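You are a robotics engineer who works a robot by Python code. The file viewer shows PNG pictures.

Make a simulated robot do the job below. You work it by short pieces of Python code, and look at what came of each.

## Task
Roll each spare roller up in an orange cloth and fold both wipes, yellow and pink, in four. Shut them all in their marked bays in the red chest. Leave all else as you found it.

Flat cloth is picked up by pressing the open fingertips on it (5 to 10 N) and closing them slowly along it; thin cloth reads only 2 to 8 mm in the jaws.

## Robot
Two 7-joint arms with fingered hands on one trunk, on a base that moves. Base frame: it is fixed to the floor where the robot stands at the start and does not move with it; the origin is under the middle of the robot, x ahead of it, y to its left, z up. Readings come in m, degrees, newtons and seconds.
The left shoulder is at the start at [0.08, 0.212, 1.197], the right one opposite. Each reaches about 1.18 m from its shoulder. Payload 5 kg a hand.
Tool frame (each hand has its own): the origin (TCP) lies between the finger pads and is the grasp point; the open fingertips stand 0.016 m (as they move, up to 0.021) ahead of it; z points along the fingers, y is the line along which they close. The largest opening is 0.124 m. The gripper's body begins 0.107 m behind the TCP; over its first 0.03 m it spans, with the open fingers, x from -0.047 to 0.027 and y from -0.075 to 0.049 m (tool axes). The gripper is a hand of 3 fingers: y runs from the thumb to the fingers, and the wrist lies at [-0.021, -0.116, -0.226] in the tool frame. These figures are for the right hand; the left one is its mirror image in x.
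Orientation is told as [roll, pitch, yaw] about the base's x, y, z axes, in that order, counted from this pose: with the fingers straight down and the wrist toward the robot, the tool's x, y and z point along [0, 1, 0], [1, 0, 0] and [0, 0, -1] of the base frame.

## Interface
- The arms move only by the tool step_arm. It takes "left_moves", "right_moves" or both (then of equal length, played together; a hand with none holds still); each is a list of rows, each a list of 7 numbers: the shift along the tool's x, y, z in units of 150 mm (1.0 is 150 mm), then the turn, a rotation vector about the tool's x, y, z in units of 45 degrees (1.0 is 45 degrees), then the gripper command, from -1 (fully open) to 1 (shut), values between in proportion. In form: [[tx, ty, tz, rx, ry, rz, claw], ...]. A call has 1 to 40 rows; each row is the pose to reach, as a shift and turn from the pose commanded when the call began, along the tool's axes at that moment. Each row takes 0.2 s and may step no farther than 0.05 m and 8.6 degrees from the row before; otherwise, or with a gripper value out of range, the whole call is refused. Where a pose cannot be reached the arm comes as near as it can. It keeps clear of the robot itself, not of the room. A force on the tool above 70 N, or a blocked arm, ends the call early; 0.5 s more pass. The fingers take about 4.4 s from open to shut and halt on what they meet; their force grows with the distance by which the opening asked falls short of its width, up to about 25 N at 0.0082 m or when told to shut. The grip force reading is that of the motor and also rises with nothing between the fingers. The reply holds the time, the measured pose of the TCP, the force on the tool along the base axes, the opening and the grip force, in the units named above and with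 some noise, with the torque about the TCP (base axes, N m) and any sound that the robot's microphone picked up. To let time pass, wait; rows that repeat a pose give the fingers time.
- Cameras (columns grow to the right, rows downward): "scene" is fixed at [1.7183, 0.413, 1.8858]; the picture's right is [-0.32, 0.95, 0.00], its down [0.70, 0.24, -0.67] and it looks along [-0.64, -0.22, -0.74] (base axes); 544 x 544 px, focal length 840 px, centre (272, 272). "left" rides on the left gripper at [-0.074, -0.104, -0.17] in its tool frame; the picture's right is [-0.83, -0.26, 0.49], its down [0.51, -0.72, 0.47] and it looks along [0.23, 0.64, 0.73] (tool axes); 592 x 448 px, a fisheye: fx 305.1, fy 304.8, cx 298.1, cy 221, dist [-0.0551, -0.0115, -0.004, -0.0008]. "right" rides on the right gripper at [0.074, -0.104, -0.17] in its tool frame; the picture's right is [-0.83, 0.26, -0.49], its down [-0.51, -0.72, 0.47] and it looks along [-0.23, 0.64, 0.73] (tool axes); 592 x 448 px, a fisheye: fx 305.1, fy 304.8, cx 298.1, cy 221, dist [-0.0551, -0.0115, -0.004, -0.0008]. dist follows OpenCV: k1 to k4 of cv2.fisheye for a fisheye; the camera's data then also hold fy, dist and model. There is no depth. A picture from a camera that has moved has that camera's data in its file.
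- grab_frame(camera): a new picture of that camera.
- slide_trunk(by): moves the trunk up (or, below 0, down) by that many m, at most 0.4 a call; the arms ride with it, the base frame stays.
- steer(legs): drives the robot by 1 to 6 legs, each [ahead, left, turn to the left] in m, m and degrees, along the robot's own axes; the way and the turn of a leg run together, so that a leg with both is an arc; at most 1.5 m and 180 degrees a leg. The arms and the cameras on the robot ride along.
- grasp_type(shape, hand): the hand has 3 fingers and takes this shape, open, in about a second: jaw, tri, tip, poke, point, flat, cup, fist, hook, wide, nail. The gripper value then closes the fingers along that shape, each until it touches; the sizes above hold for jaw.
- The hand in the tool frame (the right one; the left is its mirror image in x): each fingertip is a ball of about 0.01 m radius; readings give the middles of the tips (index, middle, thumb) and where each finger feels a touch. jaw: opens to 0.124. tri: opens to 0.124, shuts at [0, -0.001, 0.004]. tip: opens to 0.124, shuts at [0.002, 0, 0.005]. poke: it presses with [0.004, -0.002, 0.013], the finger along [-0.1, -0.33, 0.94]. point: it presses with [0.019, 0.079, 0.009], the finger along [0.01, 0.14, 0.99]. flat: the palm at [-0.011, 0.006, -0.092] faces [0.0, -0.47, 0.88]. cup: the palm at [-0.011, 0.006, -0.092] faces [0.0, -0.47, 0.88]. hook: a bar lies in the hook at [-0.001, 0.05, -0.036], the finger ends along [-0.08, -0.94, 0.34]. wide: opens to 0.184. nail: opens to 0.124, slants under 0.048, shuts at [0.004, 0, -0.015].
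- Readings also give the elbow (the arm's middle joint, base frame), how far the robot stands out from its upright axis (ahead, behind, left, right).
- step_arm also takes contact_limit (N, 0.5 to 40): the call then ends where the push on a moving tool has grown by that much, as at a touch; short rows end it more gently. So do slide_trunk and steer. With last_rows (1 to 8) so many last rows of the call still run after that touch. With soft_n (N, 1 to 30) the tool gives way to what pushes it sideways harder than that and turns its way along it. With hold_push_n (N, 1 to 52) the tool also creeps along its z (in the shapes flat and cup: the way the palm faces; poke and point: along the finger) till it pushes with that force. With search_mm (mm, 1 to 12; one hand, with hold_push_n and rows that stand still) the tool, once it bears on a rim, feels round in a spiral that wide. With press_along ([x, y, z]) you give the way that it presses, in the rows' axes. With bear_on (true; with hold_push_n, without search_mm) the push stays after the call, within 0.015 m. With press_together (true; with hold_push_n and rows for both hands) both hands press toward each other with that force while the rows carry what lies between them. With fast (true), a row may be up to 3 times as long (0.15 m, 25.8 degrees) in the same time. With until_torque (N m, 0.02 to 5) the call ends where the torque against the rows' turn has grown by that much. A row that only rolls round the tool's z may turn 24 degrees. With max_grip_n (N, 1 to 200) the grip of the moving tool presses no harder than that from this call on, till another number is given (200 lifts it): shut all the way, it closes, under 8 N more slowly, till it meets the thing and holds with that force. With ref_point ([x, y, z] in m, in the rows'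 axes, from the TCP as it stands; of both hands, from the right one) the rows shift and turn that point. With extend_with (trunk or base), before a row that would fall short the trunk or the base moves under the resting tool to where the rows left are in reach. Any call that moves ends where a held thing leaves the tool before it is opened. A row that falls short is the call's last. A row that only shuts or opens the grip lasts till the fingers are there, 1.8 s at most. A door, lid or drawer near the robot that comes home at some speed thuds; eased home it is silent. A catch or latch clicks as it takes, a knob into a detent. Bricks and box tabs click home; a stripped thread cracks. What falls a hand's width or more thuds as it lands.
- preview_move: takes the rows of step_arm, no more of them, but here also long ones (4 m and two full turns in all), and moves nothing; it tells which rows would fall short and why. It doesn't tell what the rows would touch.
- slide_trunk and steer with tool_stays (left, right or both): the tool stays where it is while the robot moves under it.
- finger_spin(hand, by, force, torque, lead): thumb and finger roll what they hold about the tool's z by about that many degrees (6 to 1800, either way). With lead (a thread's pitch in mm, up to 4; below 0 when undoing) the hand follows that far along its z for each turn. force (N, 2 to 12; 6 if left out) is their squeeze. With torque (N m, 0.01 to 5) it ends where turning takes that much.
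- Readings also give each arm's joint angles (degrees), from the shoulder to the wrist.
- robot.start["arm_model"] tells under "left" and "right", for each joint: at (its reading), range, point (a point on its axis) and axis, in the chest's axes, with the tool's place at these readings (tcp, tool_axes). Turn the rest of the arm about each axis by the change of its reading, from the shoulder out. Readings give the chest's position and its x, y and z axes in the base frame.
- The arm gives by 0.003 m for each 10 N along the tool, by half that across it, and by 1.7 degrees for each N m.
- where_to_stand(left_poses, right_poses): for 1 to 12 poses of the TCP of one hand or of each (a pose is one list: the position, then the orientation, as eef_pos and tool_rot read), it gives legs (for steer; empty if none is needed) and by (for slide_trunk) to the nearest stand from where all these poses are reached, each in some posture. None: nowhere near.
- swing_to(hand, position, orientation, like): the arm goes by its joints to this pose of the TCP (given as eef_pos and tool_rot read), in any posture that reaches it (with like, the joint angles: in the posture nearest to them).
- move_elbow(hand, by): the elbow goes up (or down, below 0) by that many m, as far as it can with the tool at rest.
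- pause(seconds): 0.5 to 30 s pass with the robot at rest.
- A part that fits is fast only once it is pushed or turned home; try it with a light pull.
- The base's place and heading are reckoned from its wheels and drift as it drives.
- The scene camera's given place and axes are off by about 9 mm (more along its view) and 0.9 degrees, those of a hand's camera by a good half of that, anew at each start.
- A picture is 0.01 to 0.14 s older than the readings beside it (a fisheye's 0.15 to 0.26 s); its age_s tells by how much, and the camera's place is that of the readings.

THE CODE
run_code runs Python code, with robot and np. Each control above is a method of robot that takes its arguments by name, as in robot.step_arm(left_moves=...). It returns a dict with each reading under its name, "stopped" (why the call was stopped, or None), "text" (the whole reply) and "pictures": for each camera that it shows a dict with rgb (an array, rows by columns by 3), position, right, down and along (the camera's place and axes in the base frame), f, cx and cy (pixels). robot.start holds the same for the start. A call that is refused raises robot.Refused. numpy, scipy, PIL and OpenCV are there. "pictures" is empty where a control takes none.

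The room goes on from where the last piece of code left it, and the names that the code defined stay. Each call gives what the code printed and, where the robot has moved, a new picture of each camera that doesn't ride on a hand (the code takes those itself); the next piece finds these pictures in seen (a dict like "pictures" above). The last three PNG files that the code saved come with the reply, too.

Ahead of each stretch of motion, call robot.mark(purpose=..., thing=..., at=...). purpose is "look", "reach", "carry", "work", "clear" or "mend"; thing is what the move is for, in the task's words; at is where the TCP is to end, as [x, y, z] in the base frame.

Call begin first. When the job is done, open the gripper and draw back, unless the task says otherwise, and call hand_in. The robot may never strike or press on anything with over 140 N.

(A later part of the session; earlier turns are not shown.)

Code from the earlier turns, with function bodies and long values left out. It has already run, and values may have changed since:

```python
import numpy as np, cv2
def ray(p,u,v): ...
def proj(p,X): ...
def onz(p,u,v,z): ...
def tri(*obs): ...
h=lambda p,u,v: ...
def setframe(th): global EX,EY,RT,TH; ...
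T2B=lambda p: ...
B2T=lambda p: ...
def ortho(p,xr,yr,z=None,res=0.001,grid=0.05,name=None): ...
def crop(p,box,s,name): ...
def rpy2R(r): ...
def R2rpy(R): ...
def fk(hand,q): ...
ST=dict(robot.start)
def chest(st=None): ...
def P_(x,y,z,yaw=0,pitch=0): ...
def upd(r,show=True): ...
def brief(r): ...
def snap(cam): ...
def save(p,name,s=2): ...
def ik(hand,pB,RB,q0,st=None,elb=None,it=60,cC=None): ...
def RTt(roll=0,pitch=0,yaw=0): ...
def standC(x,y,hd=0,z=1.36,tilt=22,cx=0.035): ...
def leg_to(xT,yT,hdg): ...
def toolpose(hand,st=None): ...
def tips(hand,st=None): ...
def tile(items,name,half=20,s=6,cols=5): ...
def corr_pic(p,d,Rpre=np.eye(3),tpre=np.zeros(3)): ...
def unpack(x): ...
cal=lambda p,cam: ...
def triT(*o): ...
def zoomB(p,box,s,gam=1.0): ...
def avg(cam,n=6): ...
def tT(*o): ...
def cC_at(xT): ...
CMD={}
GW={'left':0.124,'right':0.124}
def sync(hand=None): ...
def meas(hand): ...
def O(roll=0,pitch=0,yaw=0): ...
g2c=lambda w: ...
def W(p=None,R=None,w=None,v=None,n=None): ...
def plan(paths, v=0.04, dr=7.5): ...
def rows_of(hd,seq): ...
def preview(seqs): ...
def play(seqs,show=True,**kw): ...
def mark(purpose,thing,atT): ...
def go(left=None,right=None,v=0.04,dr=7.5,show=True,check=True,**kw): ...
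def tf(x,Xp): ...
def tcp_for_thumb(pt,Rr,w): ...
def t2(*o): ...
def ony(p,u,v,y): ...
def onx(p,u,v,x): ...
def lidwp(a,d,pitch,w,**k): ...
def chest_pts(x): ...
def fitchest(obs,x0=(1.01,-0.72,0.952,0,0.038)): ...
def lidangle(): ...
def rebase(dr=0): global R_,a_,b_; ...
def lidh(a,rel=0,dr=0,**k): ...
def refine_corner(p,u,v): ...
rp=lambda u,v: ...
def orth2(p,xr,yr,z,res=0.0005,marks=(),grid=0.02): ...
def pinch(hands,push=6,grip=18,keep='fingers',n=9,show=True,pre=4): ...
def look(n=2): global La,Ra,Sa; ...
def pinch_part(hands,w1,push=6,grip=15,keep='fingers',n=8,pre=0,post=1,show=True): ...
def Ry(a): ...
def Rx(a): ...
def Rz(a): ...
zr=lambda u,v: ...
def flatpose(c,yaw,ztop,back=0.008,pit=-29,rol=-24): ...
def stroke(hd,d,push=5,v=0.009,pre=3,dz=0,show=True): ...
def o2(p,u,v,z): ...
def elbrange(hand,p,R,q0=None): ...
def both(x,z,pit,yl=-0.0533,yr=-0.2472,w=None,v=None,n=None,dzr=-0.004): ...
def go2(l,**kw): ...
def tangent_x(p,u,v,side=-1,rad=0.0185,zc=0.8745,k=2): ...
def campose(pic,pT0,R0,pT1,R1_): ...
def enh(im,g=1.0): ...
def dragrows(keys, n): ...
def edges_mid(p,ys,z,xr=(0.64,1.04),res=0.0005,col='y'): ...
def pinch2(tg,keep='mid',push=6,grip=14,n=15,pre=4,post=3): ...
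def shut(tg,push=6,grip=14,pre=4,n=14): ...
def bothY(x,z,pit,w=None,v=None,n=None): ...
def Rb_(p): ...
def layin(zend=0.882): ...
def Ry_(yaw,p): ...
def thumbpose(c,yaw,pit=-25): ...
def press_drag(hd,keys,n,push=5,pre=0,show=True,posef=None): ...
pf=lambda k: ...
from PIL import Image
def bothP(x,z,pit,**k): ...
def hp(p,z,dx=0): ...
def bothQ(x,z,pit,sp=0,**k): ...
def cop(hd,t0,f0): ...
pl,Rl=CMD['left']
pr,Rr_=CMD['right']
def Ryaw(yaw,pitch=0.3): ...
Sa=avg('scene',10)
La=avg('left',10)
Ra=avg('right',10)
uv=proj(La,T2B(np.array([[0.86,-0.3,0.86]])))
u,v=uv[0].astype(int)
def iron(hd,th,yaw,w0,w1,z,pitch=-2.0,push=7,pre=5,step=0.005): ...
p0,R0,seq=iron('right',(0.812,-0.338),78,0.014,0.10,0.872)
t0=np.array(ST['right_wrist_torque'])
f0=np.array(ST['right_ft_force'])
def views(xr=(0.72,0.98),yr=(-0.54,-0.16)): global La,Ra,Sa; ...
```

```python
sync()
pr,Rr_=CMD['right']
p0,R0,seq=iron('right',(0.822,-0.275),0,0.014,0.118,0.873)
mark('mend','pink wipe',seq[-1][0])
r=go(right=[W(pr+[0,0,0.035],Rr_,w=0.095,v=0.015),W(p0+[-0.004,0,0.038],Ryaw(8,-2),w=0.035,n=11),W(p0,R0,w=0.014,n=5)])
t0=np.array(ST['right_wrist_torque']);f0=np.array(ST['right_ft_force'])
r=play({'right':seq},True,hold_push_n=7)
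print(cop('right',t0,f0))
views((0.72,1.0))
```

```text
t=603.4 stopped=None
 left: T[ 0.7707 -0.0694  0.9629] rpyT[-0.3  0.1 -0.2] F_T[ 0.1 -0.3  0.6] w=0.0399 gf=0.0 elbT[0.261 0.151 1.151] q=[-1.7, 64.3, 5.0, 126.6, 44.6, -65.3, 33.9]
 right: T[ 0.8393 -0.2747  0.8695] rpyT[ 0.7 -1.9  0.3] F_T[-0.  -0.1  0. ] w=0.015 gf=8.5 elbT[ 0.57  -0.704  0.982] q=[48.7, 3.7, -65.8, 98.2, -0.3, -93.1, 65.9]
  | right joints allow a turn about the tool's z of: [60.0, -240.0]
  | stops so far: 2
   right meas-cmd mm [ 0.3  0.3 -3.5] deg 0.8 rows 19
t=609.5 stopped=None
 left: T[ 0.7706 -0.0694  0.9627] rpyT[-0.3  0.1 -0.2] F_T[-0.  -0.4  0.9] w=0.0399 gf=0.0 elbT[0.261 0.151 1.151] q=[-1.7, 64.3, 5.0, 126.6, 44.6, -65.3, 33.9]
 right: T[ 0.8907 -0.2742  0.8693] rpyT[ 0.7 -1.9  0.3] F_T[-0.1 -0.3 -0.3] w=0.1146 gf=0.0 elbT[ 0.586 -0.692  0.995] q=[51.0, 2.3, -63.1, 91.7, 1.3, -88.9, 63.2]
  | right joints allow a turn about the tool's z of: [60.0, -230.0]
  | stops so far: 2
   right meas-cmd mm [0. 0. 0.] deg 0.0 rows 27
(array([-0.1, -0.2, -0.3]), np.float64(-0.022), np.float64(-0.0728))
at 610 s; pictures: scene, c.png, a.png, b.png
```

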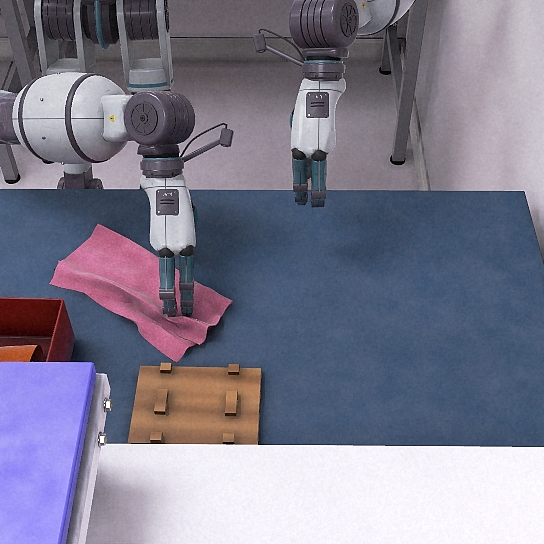

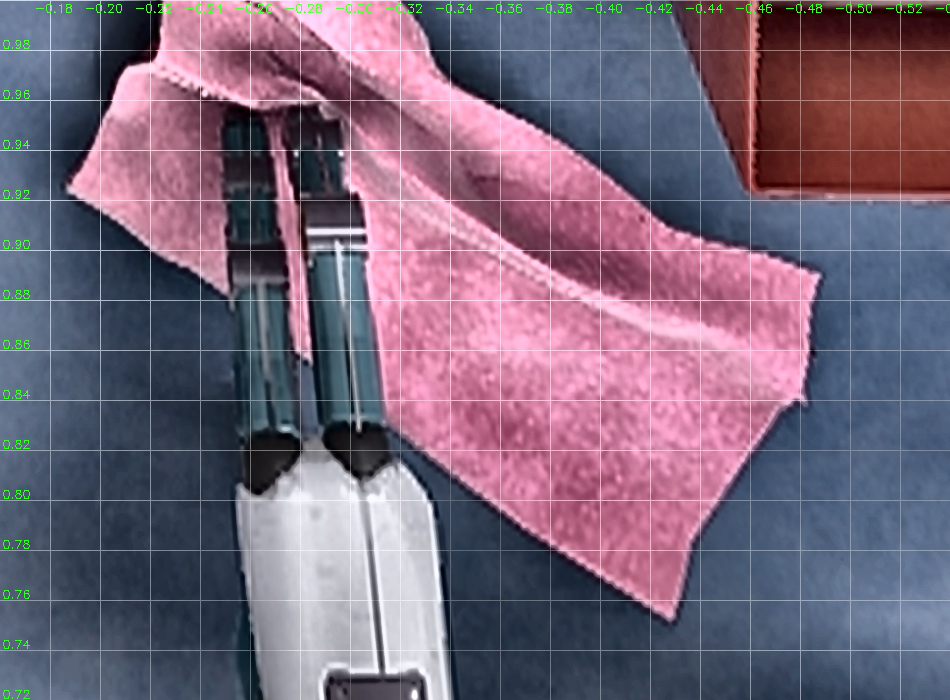

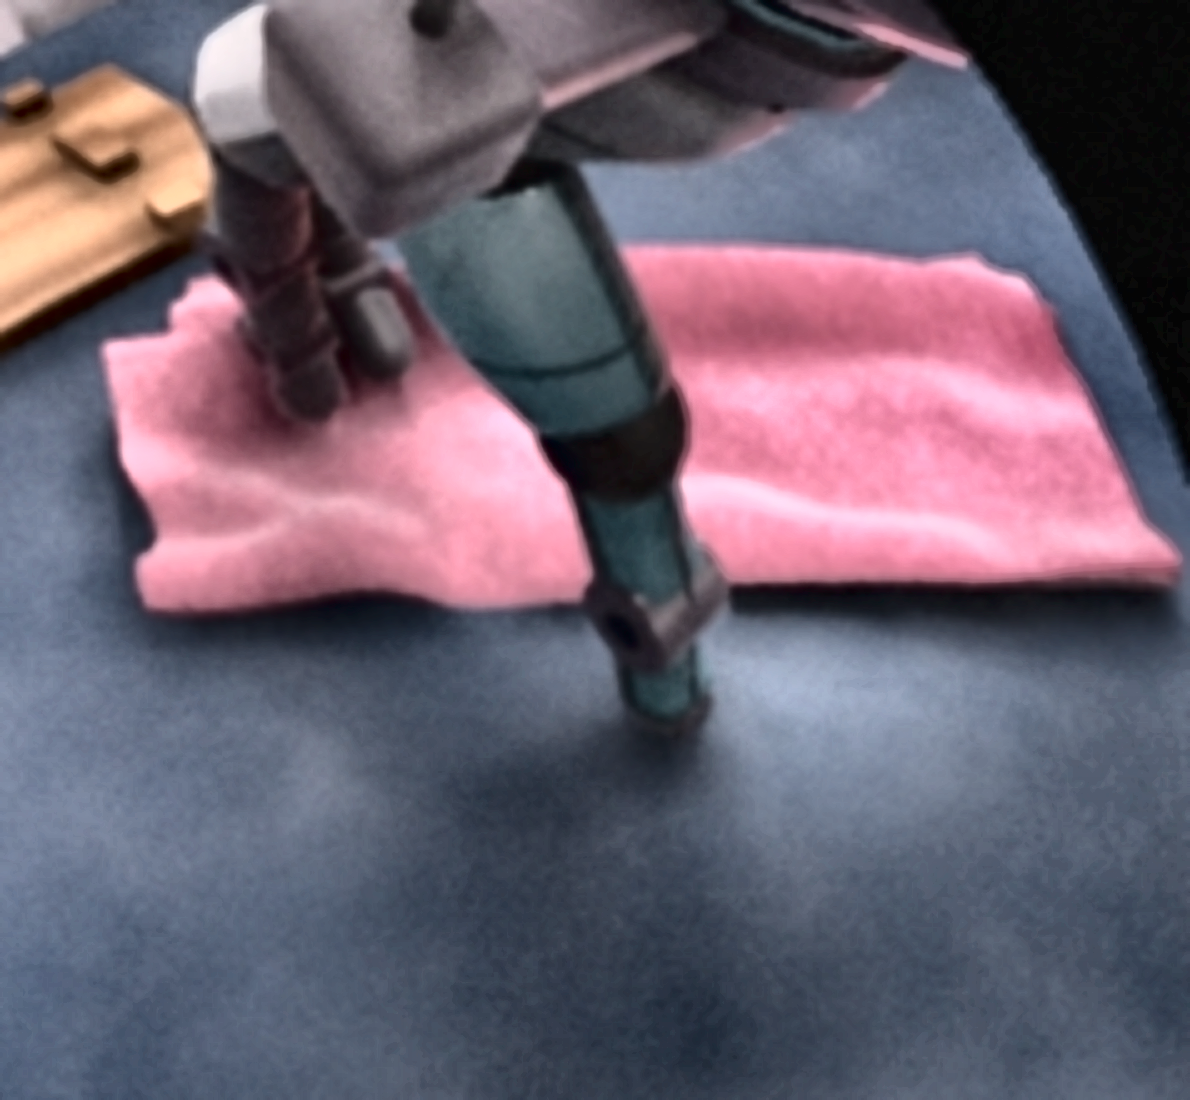

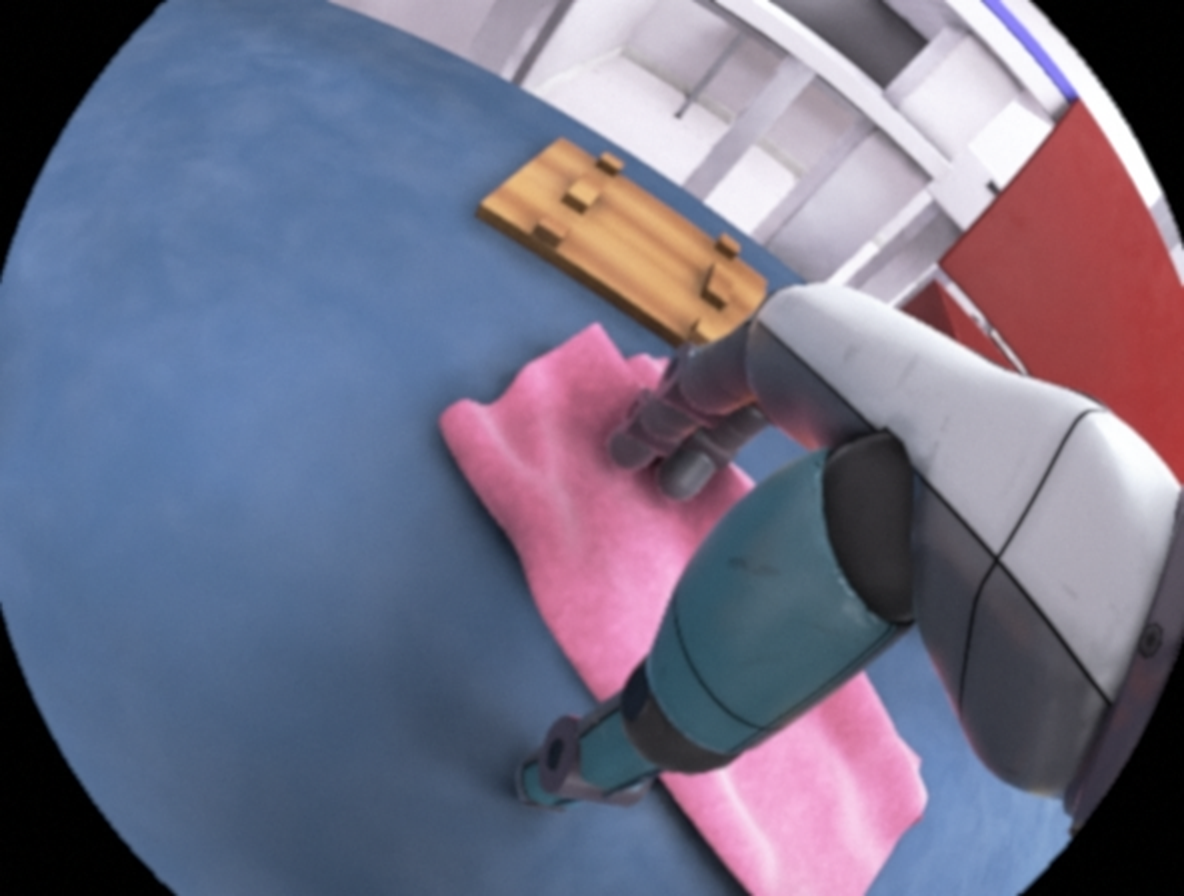

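```python
sync()
pr,Rr_=CMD['right']
mark('reach','pink wipe',(0.875,-0.36,0.94))
r=go(right=[W(pr+[-0.002,0,0.035],Rr_,v=0.016),W((0.872,-0.36,0.95),Ryaw(55),w=0.085,v=0.03)])
La=avg('left',8);Ra=avg('right',6);Sa=avg('scene',10)
Image.fromarray(enh(orth2(Sa,(0.72,1.08),(-0.54,-0.14),0.858,res=0.0004))).save('c.png')
Image.fromarray(enh(zoomB(La,(340,40,592,240),5))).save('a.png')
save(Ra,'b.png')
```

```text
t=612.0 stopped=None
 left: T[ 0.7706 -0.0695  0.9623] rpyT[-0.3  0.2 -0.2] F_T[ 0.3 -0.1  0.6] w=0.0399 gf=0.0 elbT[0.261 0.151 1.151] q=[-1.7, 64.3, 4.9, 126.5, 44.6, -65.2, 33.9]
 right: T[ 0.8718 -0.3596  0.9503] rpyT[-0.4  0.  54.9] F_T[ 0.3 -0.3 -0.2] w=0.0858 gf=0.0 elbT[ 0.623 -0.845  1.062] q=[59.7, 20.7, -60.3, 103.7, 45.4, -71.5, 11.3]
  | right joints allow a turn about the tool's z of: [80.0, -190.0]
  | stops so far: 2
   right meas-cmd mm [-0.2  0.4  0.3] deg 0.5 rows 10
at 612 s; pictures: scene, c.png, a.png, b.png
```

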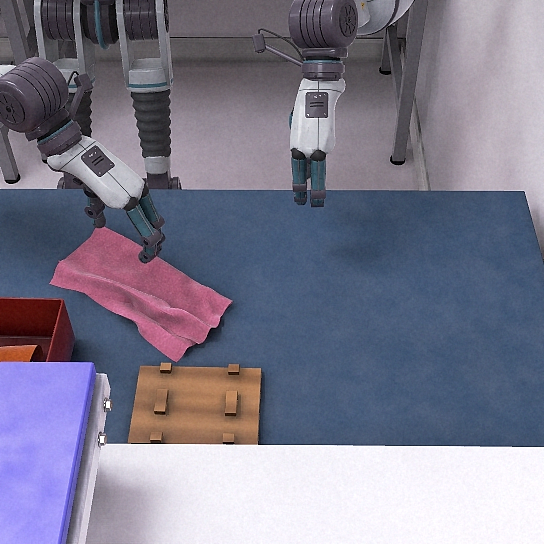

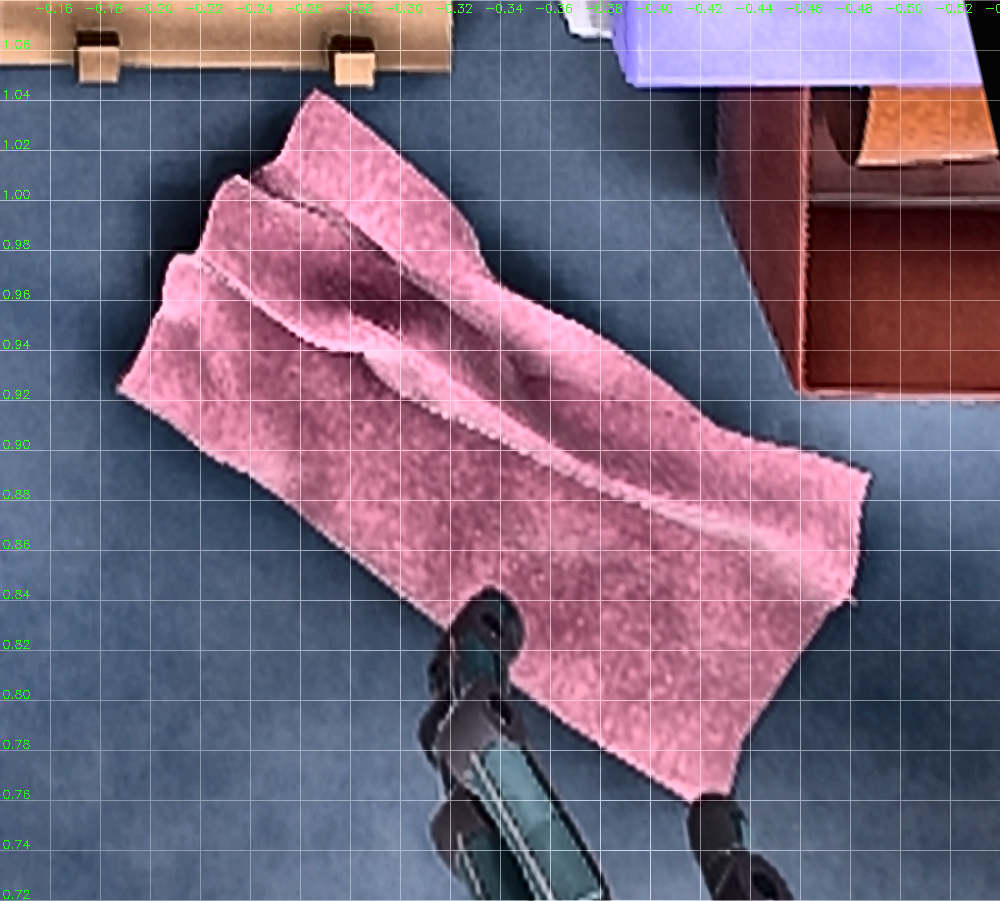

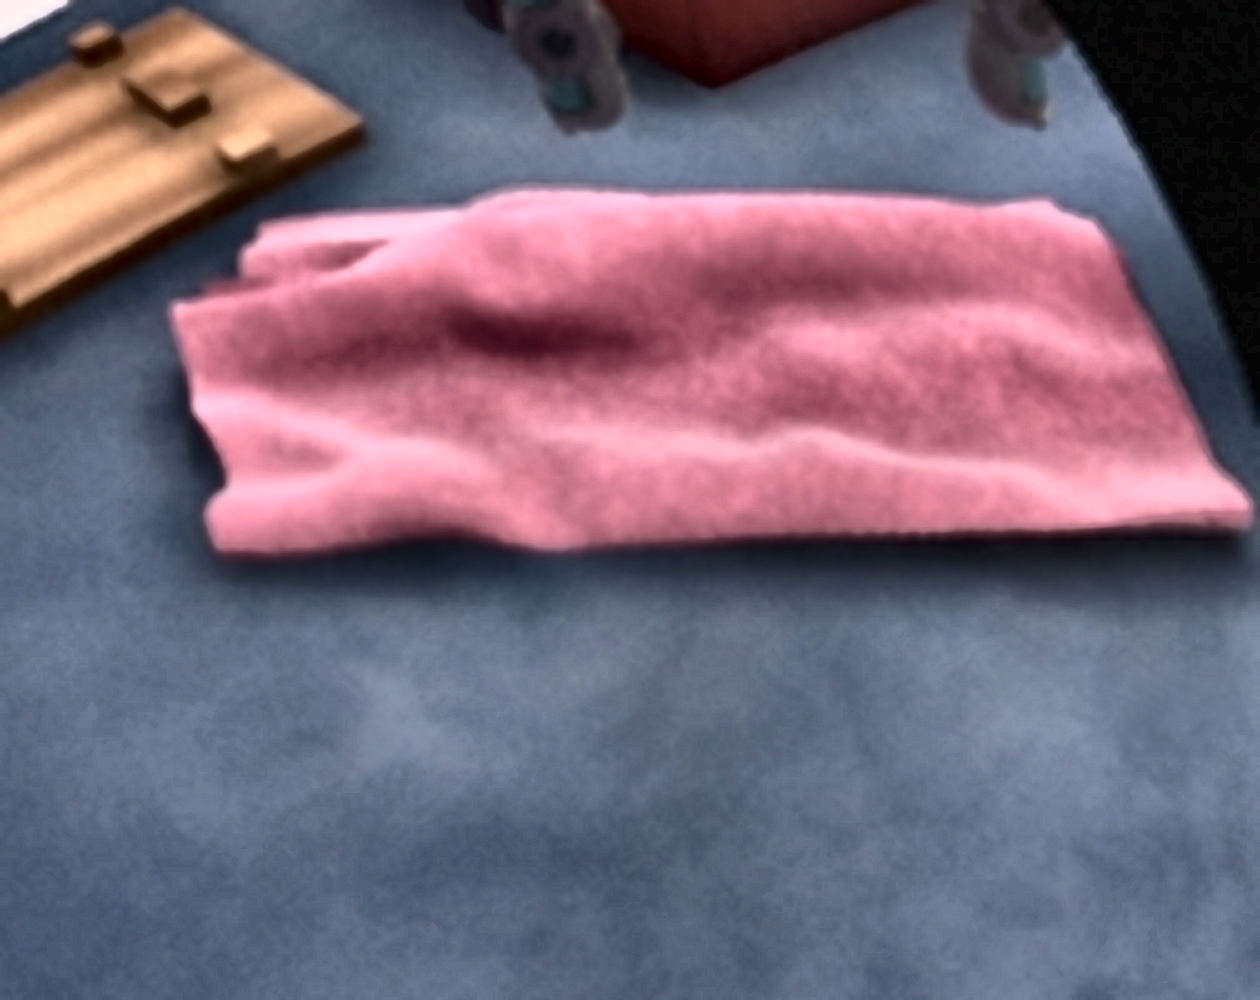

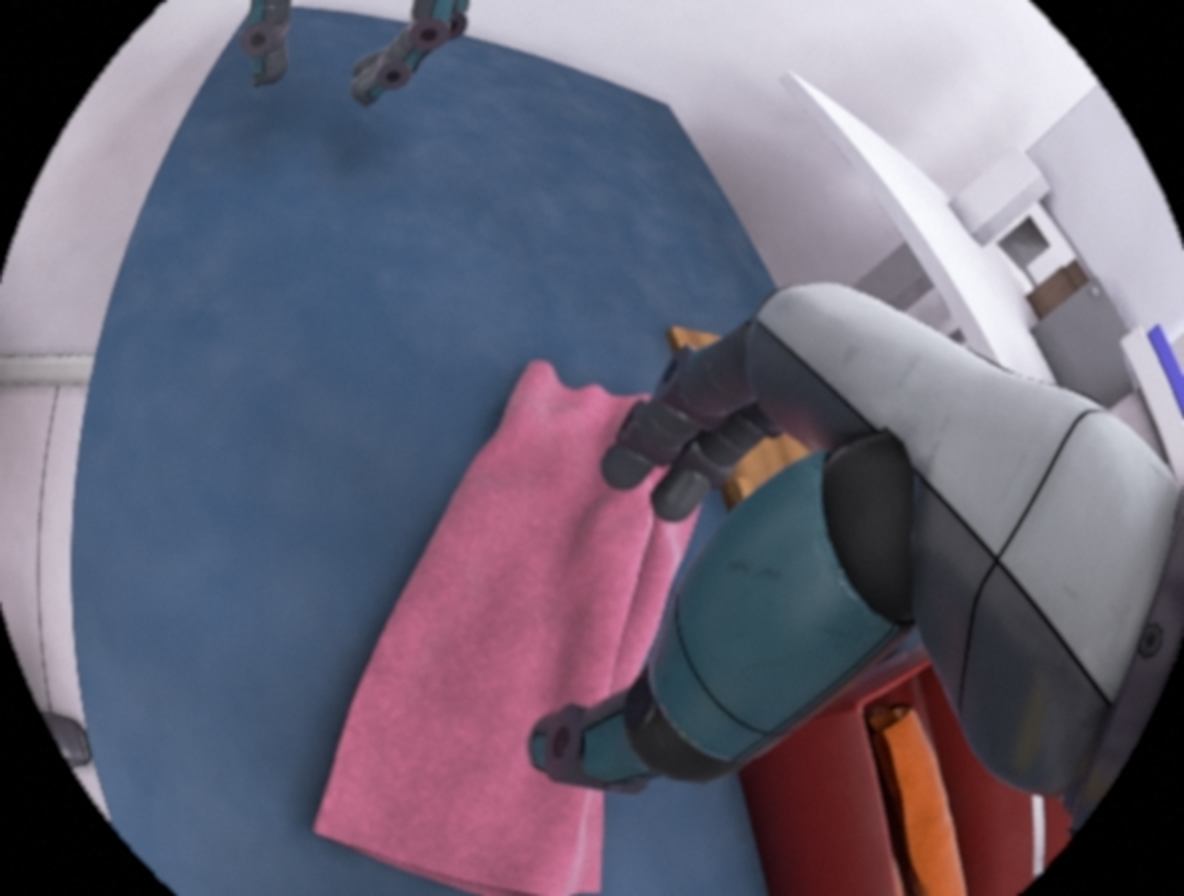

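```python
sync()
M=np.array([0.838,-0.3085]);nn=np.array([0.817,-0.577]);ll=np.array([0.577,0.817])
th=M+0.028*nn+0.018*ll
p0,R0,seq=iron('right',th,-35,0.014,0.105,0.871,pitch=-1.3)
mark('mend','pink wipe',seq[-1][0])
GW['right']=0.085
r=go(right=[W((0.885,-0.335,0.93),Ryaw(5,-1),w=0.03,n=7),W(p0+[0,0,0.03],R0,w=0.014,n=6),W(p0,R0,w=0.014,n=4)])
t0=np.array(ST['right_wrist_torque']);f0=np.array(ST['right_ft_force'])
r=play({'right':seq[:5]},True,hold_push_n=7)
def copT(hd,t0,f0):
    p,Rr=meas(hd);t=Rr.T@RT.T@(np.array(ST[hd+'_wrist_torque'])-t0);f=Rr.T@RT.T@(np.array(ST[hd+'_ft_force'])-f0)
    return np.round(f,1),'cop tool x,y',round((0.014*f[0]-t[1])/f[2],4),round((t[0]+0.014*f[1])/f[2],4)
print(copT('right',t0,f0))
```

```text
t=616.0 stopped=None
 left: T[ 0.7708 -0.0693  0.9628] rpyT[-0.3  0.1 -0.2] F_T[ 0.1 -0.2  0.6] w=0.0399 gf=0.1 elbT[0.261 0.152 1.151] q=[-1.7, 64.3, 5.1, 126.6, 44.7, -65.3, 33.9]
 right: T[ 0.8848 -0.3209  0.8706] rpyT[ -0.5  -1.2 -35. ] F_T[ 0.2 -0.4 -0.1] w=0.0132 gf=0.1 elbT[ 0.606 -0.668  1.013] q=[54.4, -0.5, -66.0, 87.3, -0.5, -110.8, 92.6]
  | right joints allow a turn about the tool's z of: [10.0, -270.0]
  | stops so far: 2
   right meas-cmd mm [-0.4 -1.2 -0.4] deg 0.5 rows 17
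t=617.5 stopped=None
 left: T[ 0.7698 -0.0696  0.9624] rpyT[-0.3  0.2 -0.2] F_T[-0.1 -0.6  0.8] w=0.0399 gf=0.1 elbT[0.261 0.151 1.151] q=[-1.7, 64.3, 5.0, 126.6, 44.6, -65.3, 33.9]
 right: T[ 0.8845 -0.3203  0.8648] rpyT[ -0.4  -1.  -35. ] F_T[-0.5 -0.6  8.5] w=0.015 gf=0.1 elbT[ 0.603 -0.668  1.011] q=[54.0, -0.5, -65.9, 86.8, -0.7, -110.1, 92.7]
  | left_mean force: [0.22, -0.34, 0.66]
  | right_mean force: [0.01, -0.1, 4.37]
  | right joints allow a turn about the tool's z of: [10.0, -270.0]
  | stops so far: 2
   right meas-cmd mm [0. 0. 0.] deg 0.0 rows 5
(array([-0.6, -0.3, -8.6]), 'cop tool x,y', np.float64(-0.0034), np.float64(-0.0091))
at 617 s; pictures: scene
```

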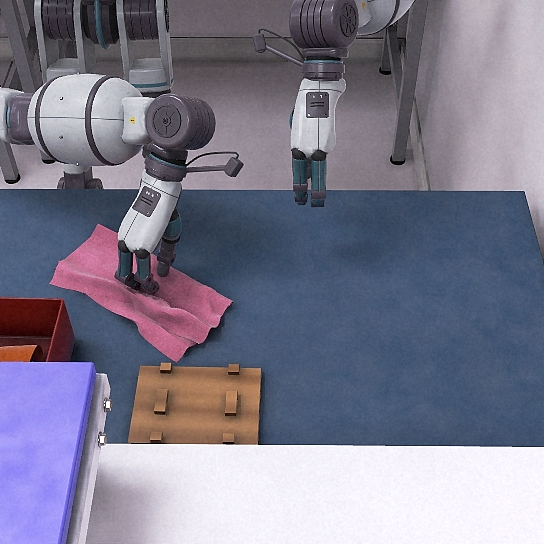

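```python
pc,Rc=CMD['right']
s2=[(pc+(p-p0),Rc,w) for p,_,w in seq[5:]]
r=play({'right':s2},True,hold_push_n=7)
print(copT('right',t0,f0))
La=avg('left',6);Ra=avg('right',4);Sa=avg('scene',10)
Image.fromarray(enh(orth2(Sa,(0.72,1.08),(-0.54,-0.14),0.858,res=0.0004))).save('c.png')
Image.fromarray(enh(zoomB(La,(340,40,592,240),5))).save('a.png')
save(Ra,'b.png')
```

```text
t=622.0 stopped=None
 left: T[ 0.7701 -0.0694  0.9629] rpyT[-0.3  0.1 -0.2] F_T[ 0.  -0.2  0.8] w=0.0399 gf=0.0 elbT[0.261 0.152 1.151] q=[-1.7, 64.3, 5.1, 126.6, 44.7, -65.3, 33.9]
 right: T[ 0.9216 -0.3458  0.8634] rpyT[ -0.3  -0.6 -35. ] F_T[-1.3  0.4  6.2] w=0.1068 gf=0.0 elbT[ 0.612 -0.683  1.018] q=[55.2, 1.1, -63.5, 84.4, 0.5, -106.6, 90.2]
  | right_touch: [-, [-0.0085, 0.065, 0.0163], -]
  | right joints allow a turn about the tool's z of: [20.0, -260.0]
  | stops so far: 2
   right meas-cmd mm [0. 0. 0.] deg 0.0 rows 20
(array([-0.3, -1.6, -6.3]), 'cop tool x,y', np.float64(-0.0102), np.float64(-0.0445))
at 623 s; pictures: scene, c.png, a.png, b.png
```

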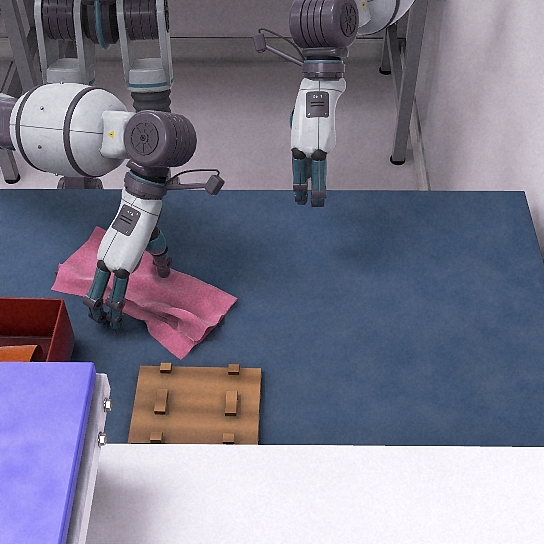

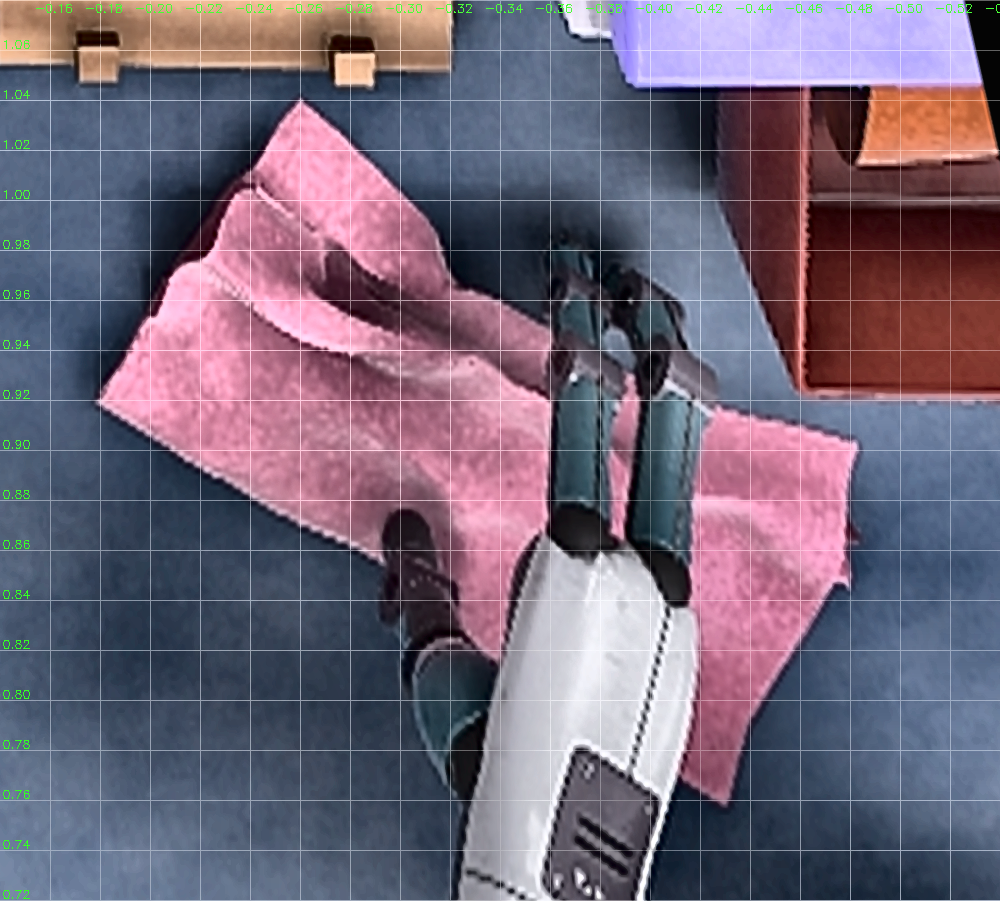

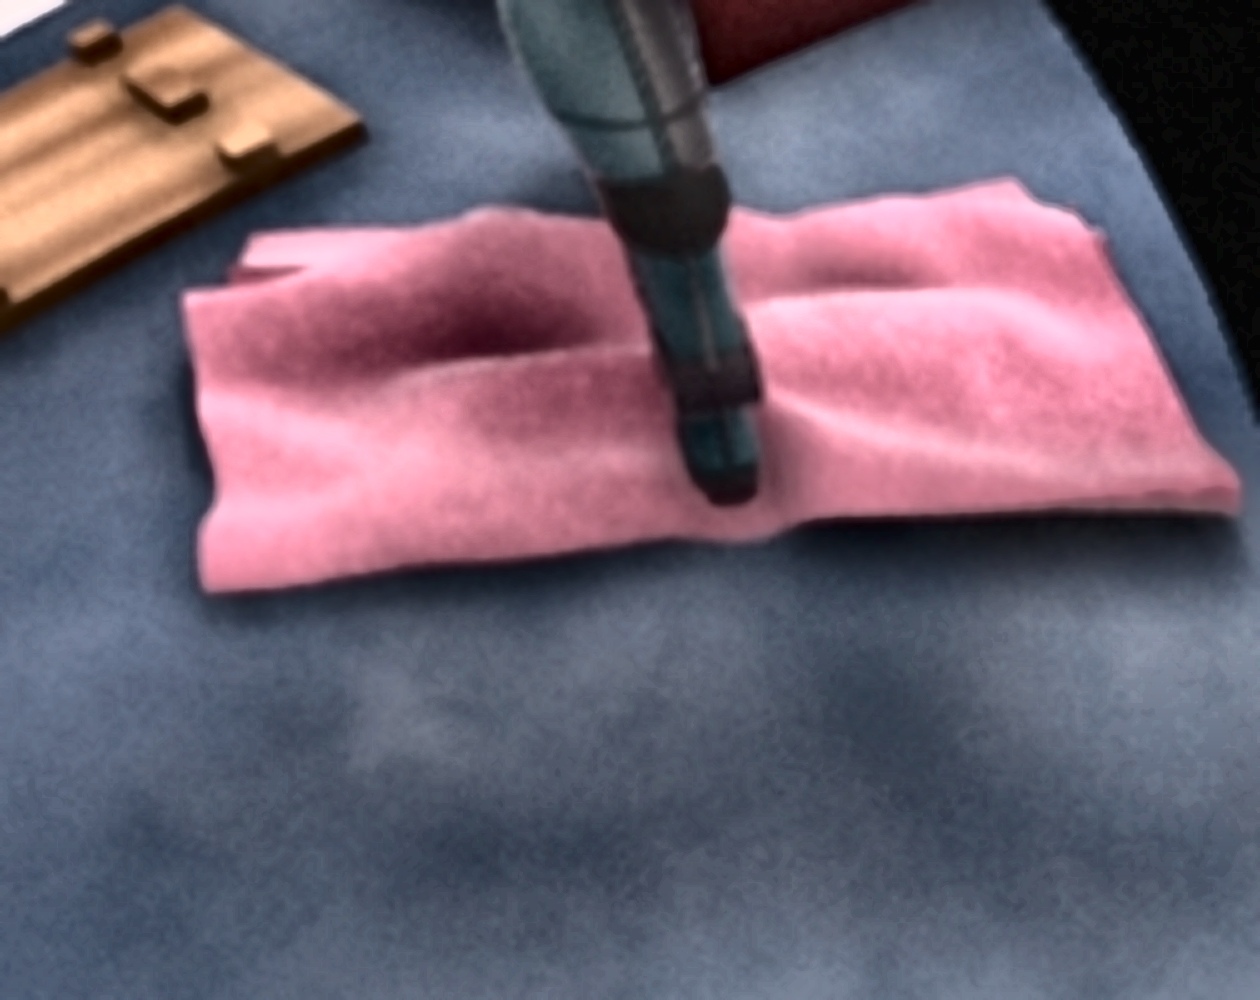

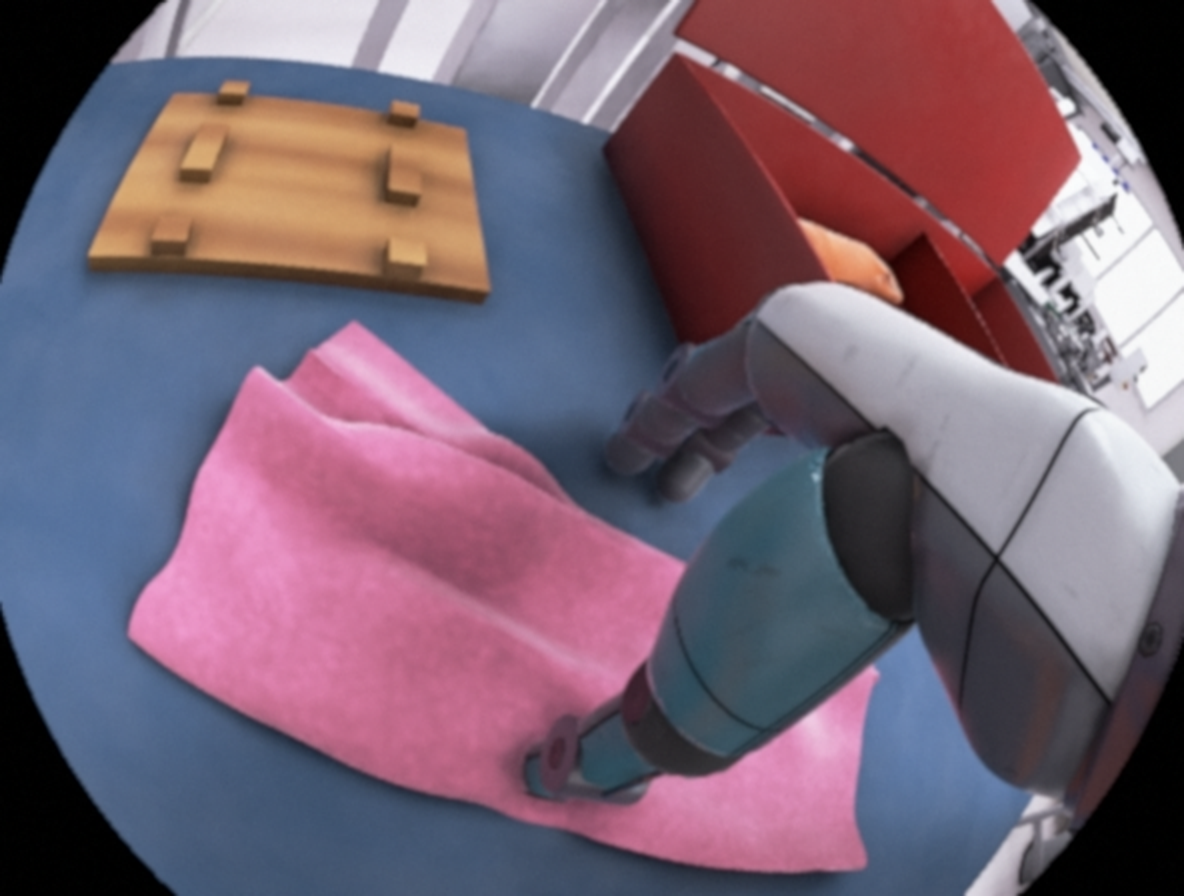

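```python
Sa=avg('scene',24)
Image.fromarray(enh(zoomB(Sa,(40,215,120,310),11))).save('c.png')
Image.fromarray(enh(zoomB(Sa,(120,270,245,370),9))).save('a.png')
```

```text
at 623 s; pictures: c.png, a.png
```

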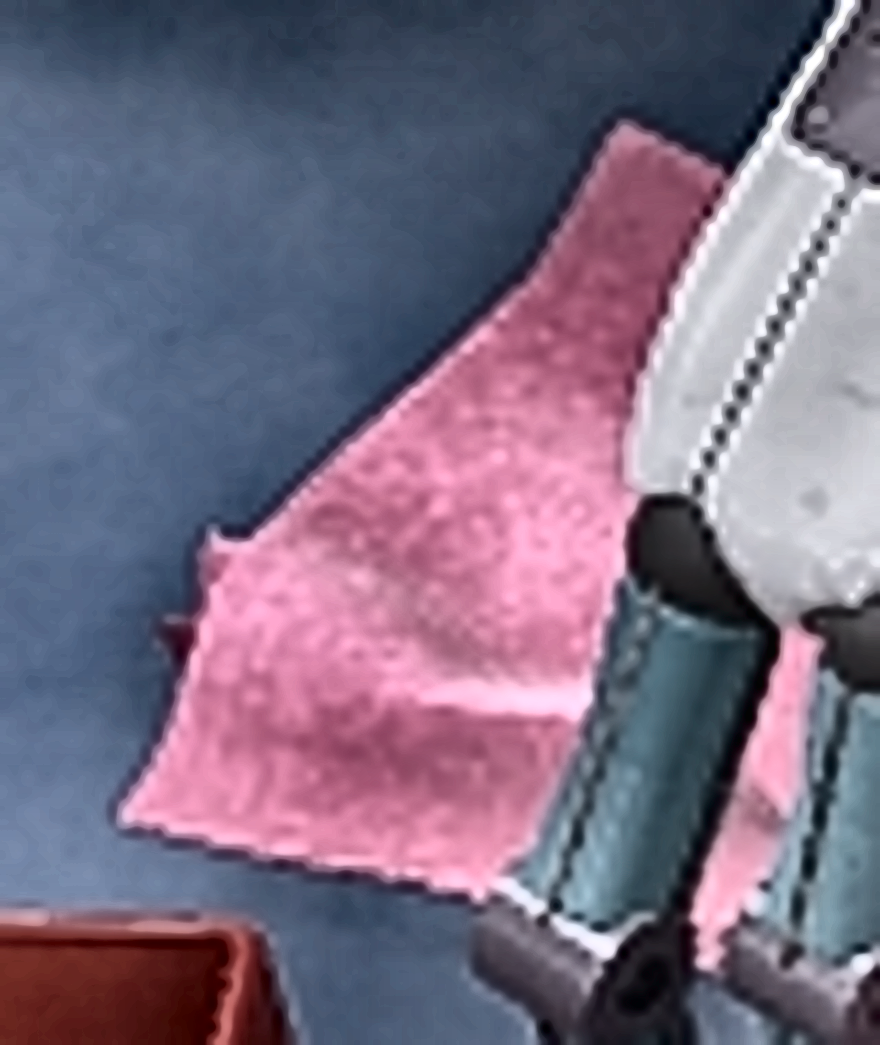

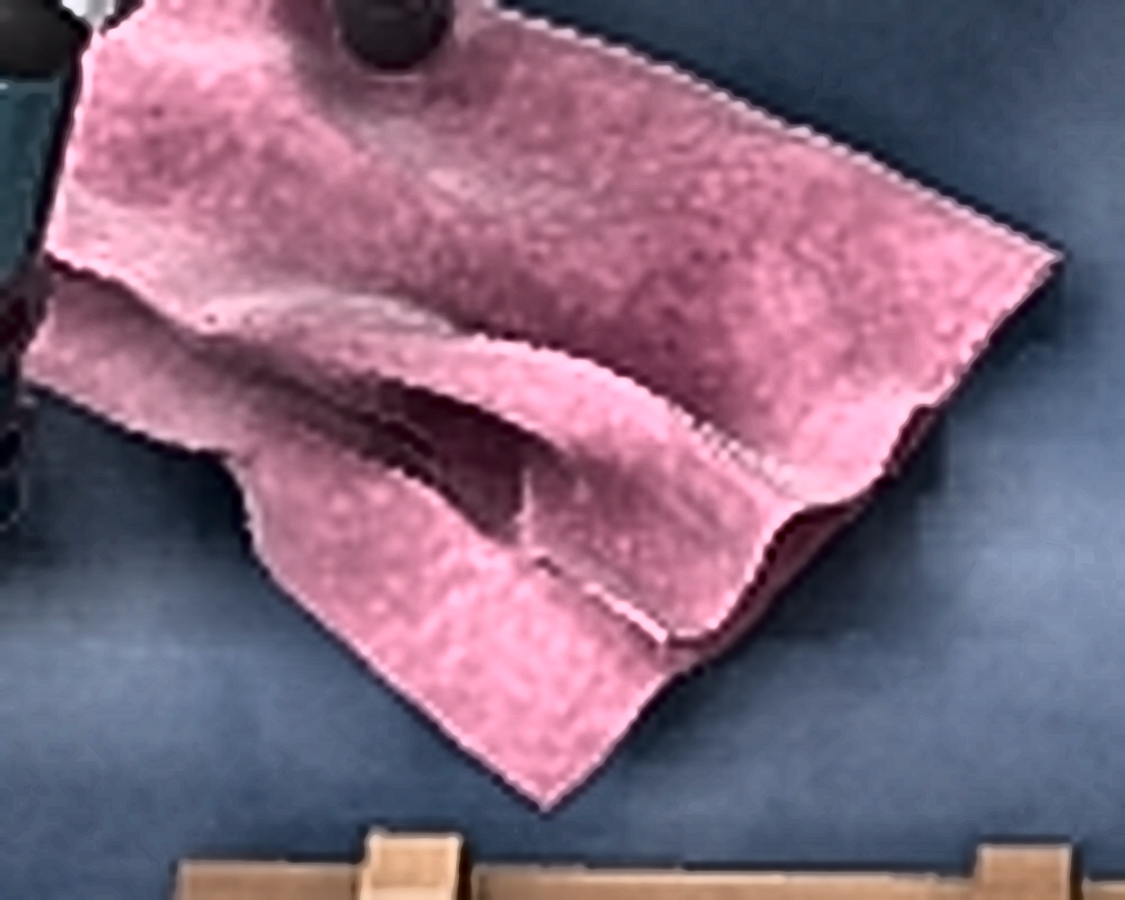

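```python
sync()
FL=np.array([0.918,-0.18]);FR=np.array([0.758,-0.43]);ll=(FL-FR)/np.linalg.norm(FL-FR);nn=np.array([ll[1],-ll[0]]);yaw=np.degrees(np.arctan2(nn[1],nn[0]));print(yaw)
cl=FL-0.036*ll+0.009*nn;cr=FR+0.036*ll+0.009*nn;print(cl,cr,np.linalg.norm(cl-cr))
Rf=Ryaw(yaw,-1.5);pr,Rr_=CMD['right'];GW['right']=0.105
mark('mend','pink wipe',(cr[0],cr[1],0.87))
L=[W((0.775,-0.072,0.962),O(0,0,0),w=0.036),W((0.84,-0.125,0.945),Ryaw(yaw/2,-1),w=0.028),W((cl[0],cl[1],0.915),Rf,w=0.028)]
R=[W(pr+[-0.002,0,0.04],Rr_,w=0.09,v=0.016),W((0.845,-0.39,0.925),Rf,w=0.055,n=7),W((cr[0],cr[1],0.911),Rf,w=0.028,n=7)]
r=go(left=L,right=R)
if r:
    La=avg('left',6);Ra=avg('right',6);Sa=avg('scene',6)
    Image.fromarray(enh(orth2(La,(0.72,1.06),(-0.50,-0.14),0.861,res=0.0004))).save('a.png')
    Image.fromarray(enh(orth2(Ra,(0.72,1.06),(-0.50,-0.14),0.856,res=0.0004))).save('b.png')
```

```text
-32.61924307119283
[ 0.9062 -0.2152] [ 0.785  -0.4045] 0.2248164415931166
t=626.9 stopped=None
 left: T[ 0.9072 -0.2146  0.9146] rpyT[  0.1  -1.1 -32.2] F_T[ 0.1 -0.1  0.7] w=0.0294 gf=0.1 elbT[0.428 0.066 1.064] q=[34.1, 48.5, -25.9, 107.3, 54.5, -64.2, -1.4]
 right: T[ 0.7858 -0.4055  0.9072] rpyT[ -0.1  -2.  -32.4] F_T[-0.1 -0.2 -0.1] w=0.0303 gf=0.0 elbT[ 0.682 -0.799  1.126] q=[72.7, 15.6, -90.6, 111.9, 27.3, -115.2, 119.7]
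  | left joints allow a turn about the tool's z of: [180.0, -60.0]
  | right joints allow a turn about the tool's z of: [40.0, -110.0]
  | stops so far: 2
   left meas-cmd mm [ 1.   0.6 -0.4] deg 0.6 rows 17
   right meas-cmd mm [ 0.8 -1.  -3.8] deg 0.6 rows 17
at 627 s; pictures: scene, a.png, b.png
```

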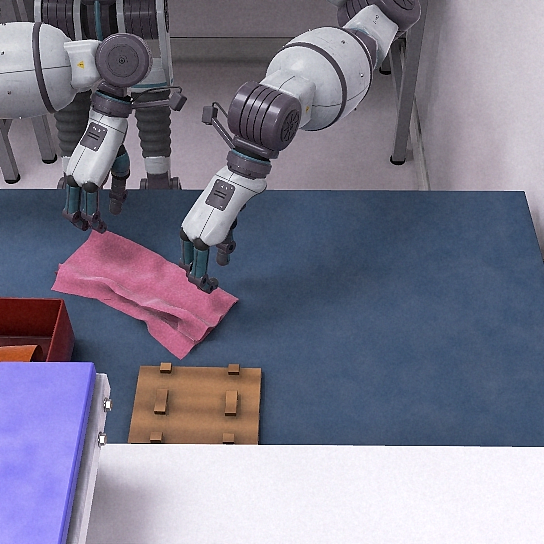

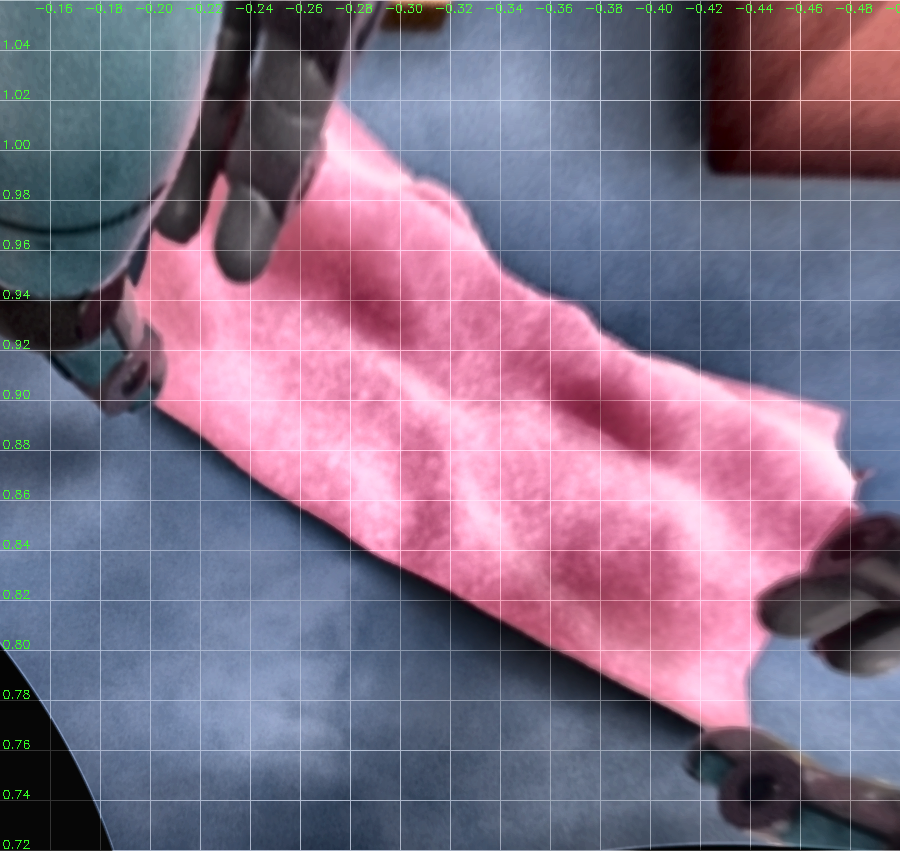

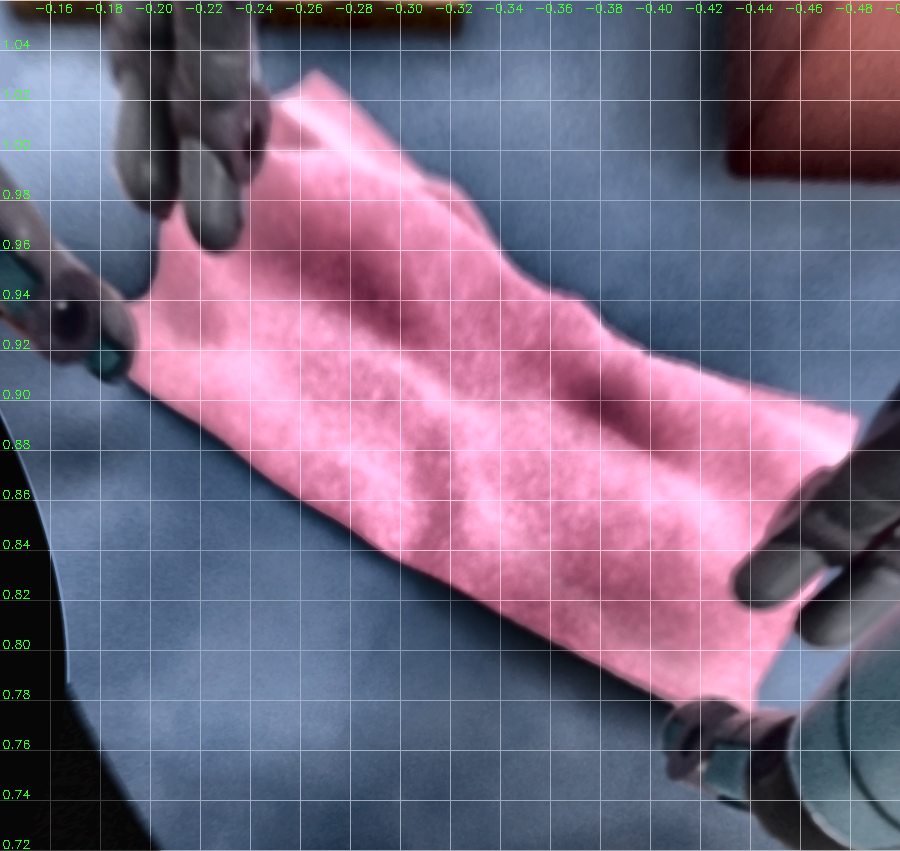

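```python
n3=np.r_[nn,0]
PL=np.r_[cl,0.873]-0.005*n3;PR=np.r_[cr,0.872]+0.001*n3
r=go(left=[W(PL+[0,0,0.012],Rf,v=0.016),W(PL,Rf,v=0.008)],right=[W(PR+[0,0,0.012],Rf,v=0.016),W(PR,Rf,v=0.008)])
if r:
    def sq(P): return [(P,Rf,0.028)]*4+[(P+n3*0.014*min(1,(i+1)/5),Rf,0.0) for i in range(9)]
    r=play({'left':sq(PL),'right':sq(PR)},True,hold_push_n=5,max_grip_n=14)
    print(ST['left_fingertips'],ST['right_fingertips'])
    look(3)
```

```text
t=628.3 stopped=None
 left: T[ 0.9025 -0.2116  0.8725] rpyT[  0.1  -1.2 -32.1] F_T[ 0.2 -0.2  0.9] w=0.0294 gf=0.1 elbT[0.415 0.062 1.053] q=[31.3, 47.7, -26.7, 105.1, 53.1, -60.2, -3.1]
 right: T[ 0.7866 -0.4061  0.8682] rpyT[ -0.2  -2.  -32.4] F_T[ 0.1 -0.3 -0.2] w=0.0288 gf=0.0 elbT[ 0.673 -0.8    1.112] q=[70.8, 15.6, -92.8, 109.2, 24.9, -111.9, 120.1]
  | left joints allow a turn about the tool's z of: [180.0, -50.0]
  | right joints allow a turn about the tool's z of: [40.0, -110.0]
  | stops so far: 2
   left meas-cmd mm [ 0.5  0.9 -0.5] deg 0.6 rows 4
   right meas-cmd mm [ 0.8 -1.  -3.8] deg 0.6 rows 4
t=631.4 stopped=None
 left: T[ 0.9142 -0.2198  0.8695] rpyT[  0.2  -1.2 -32.2] F_T[ 0.  -1.3  3.9] w=0.0 gf=14.0 elbT[0.426 0.052 1.048] q=[32.8, 46.1, -27.6, 103.4, 52.4, -60.6, -3.5]
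 right: T[ 0.7981 -0.4139  0.8668] rpyT[ -0.1  -1.9 -32.4] F_T[-0.9  0.6  3.5] w=0.0 gf=14.4 elbT[ 0.672 -0.808  1.113] q=[70.9, 16.6, -92.2, 108.5, 24.8, -110.5, 119.0]
  | left_mean force: [-0.72, -0.4, 4.42]
  | right_mean force: [-1.05, 0.4, 4.28]
  | right_touch: [-, -, [0.0048, -0.0164, 0.0171]]
  | left joints allow a turn about the tool's z of: [180.0, -50.0]
  | right joints allow a turn about the tool's z of: [50.0, -110.0]
  | stops so far: 2
   left meas-cmd mm [0. 0. 0.] deg 0.0 rows 13
   right meas-cmd mm [0. 0. 0.] deg 0.0 rows 13
[[-0.0081, 0.0025, 0.0057], [0.0155, -0.0004, 0.0043], [0.002, -0.0085, 0.0042]] [[0.0092, 0.0057, 0.0055], [-0.0152, 0.0039, 0.0047], [0.0, -0.0101, 0.0049]]
at 632 s; pictures: scene, a.png, b.png
```

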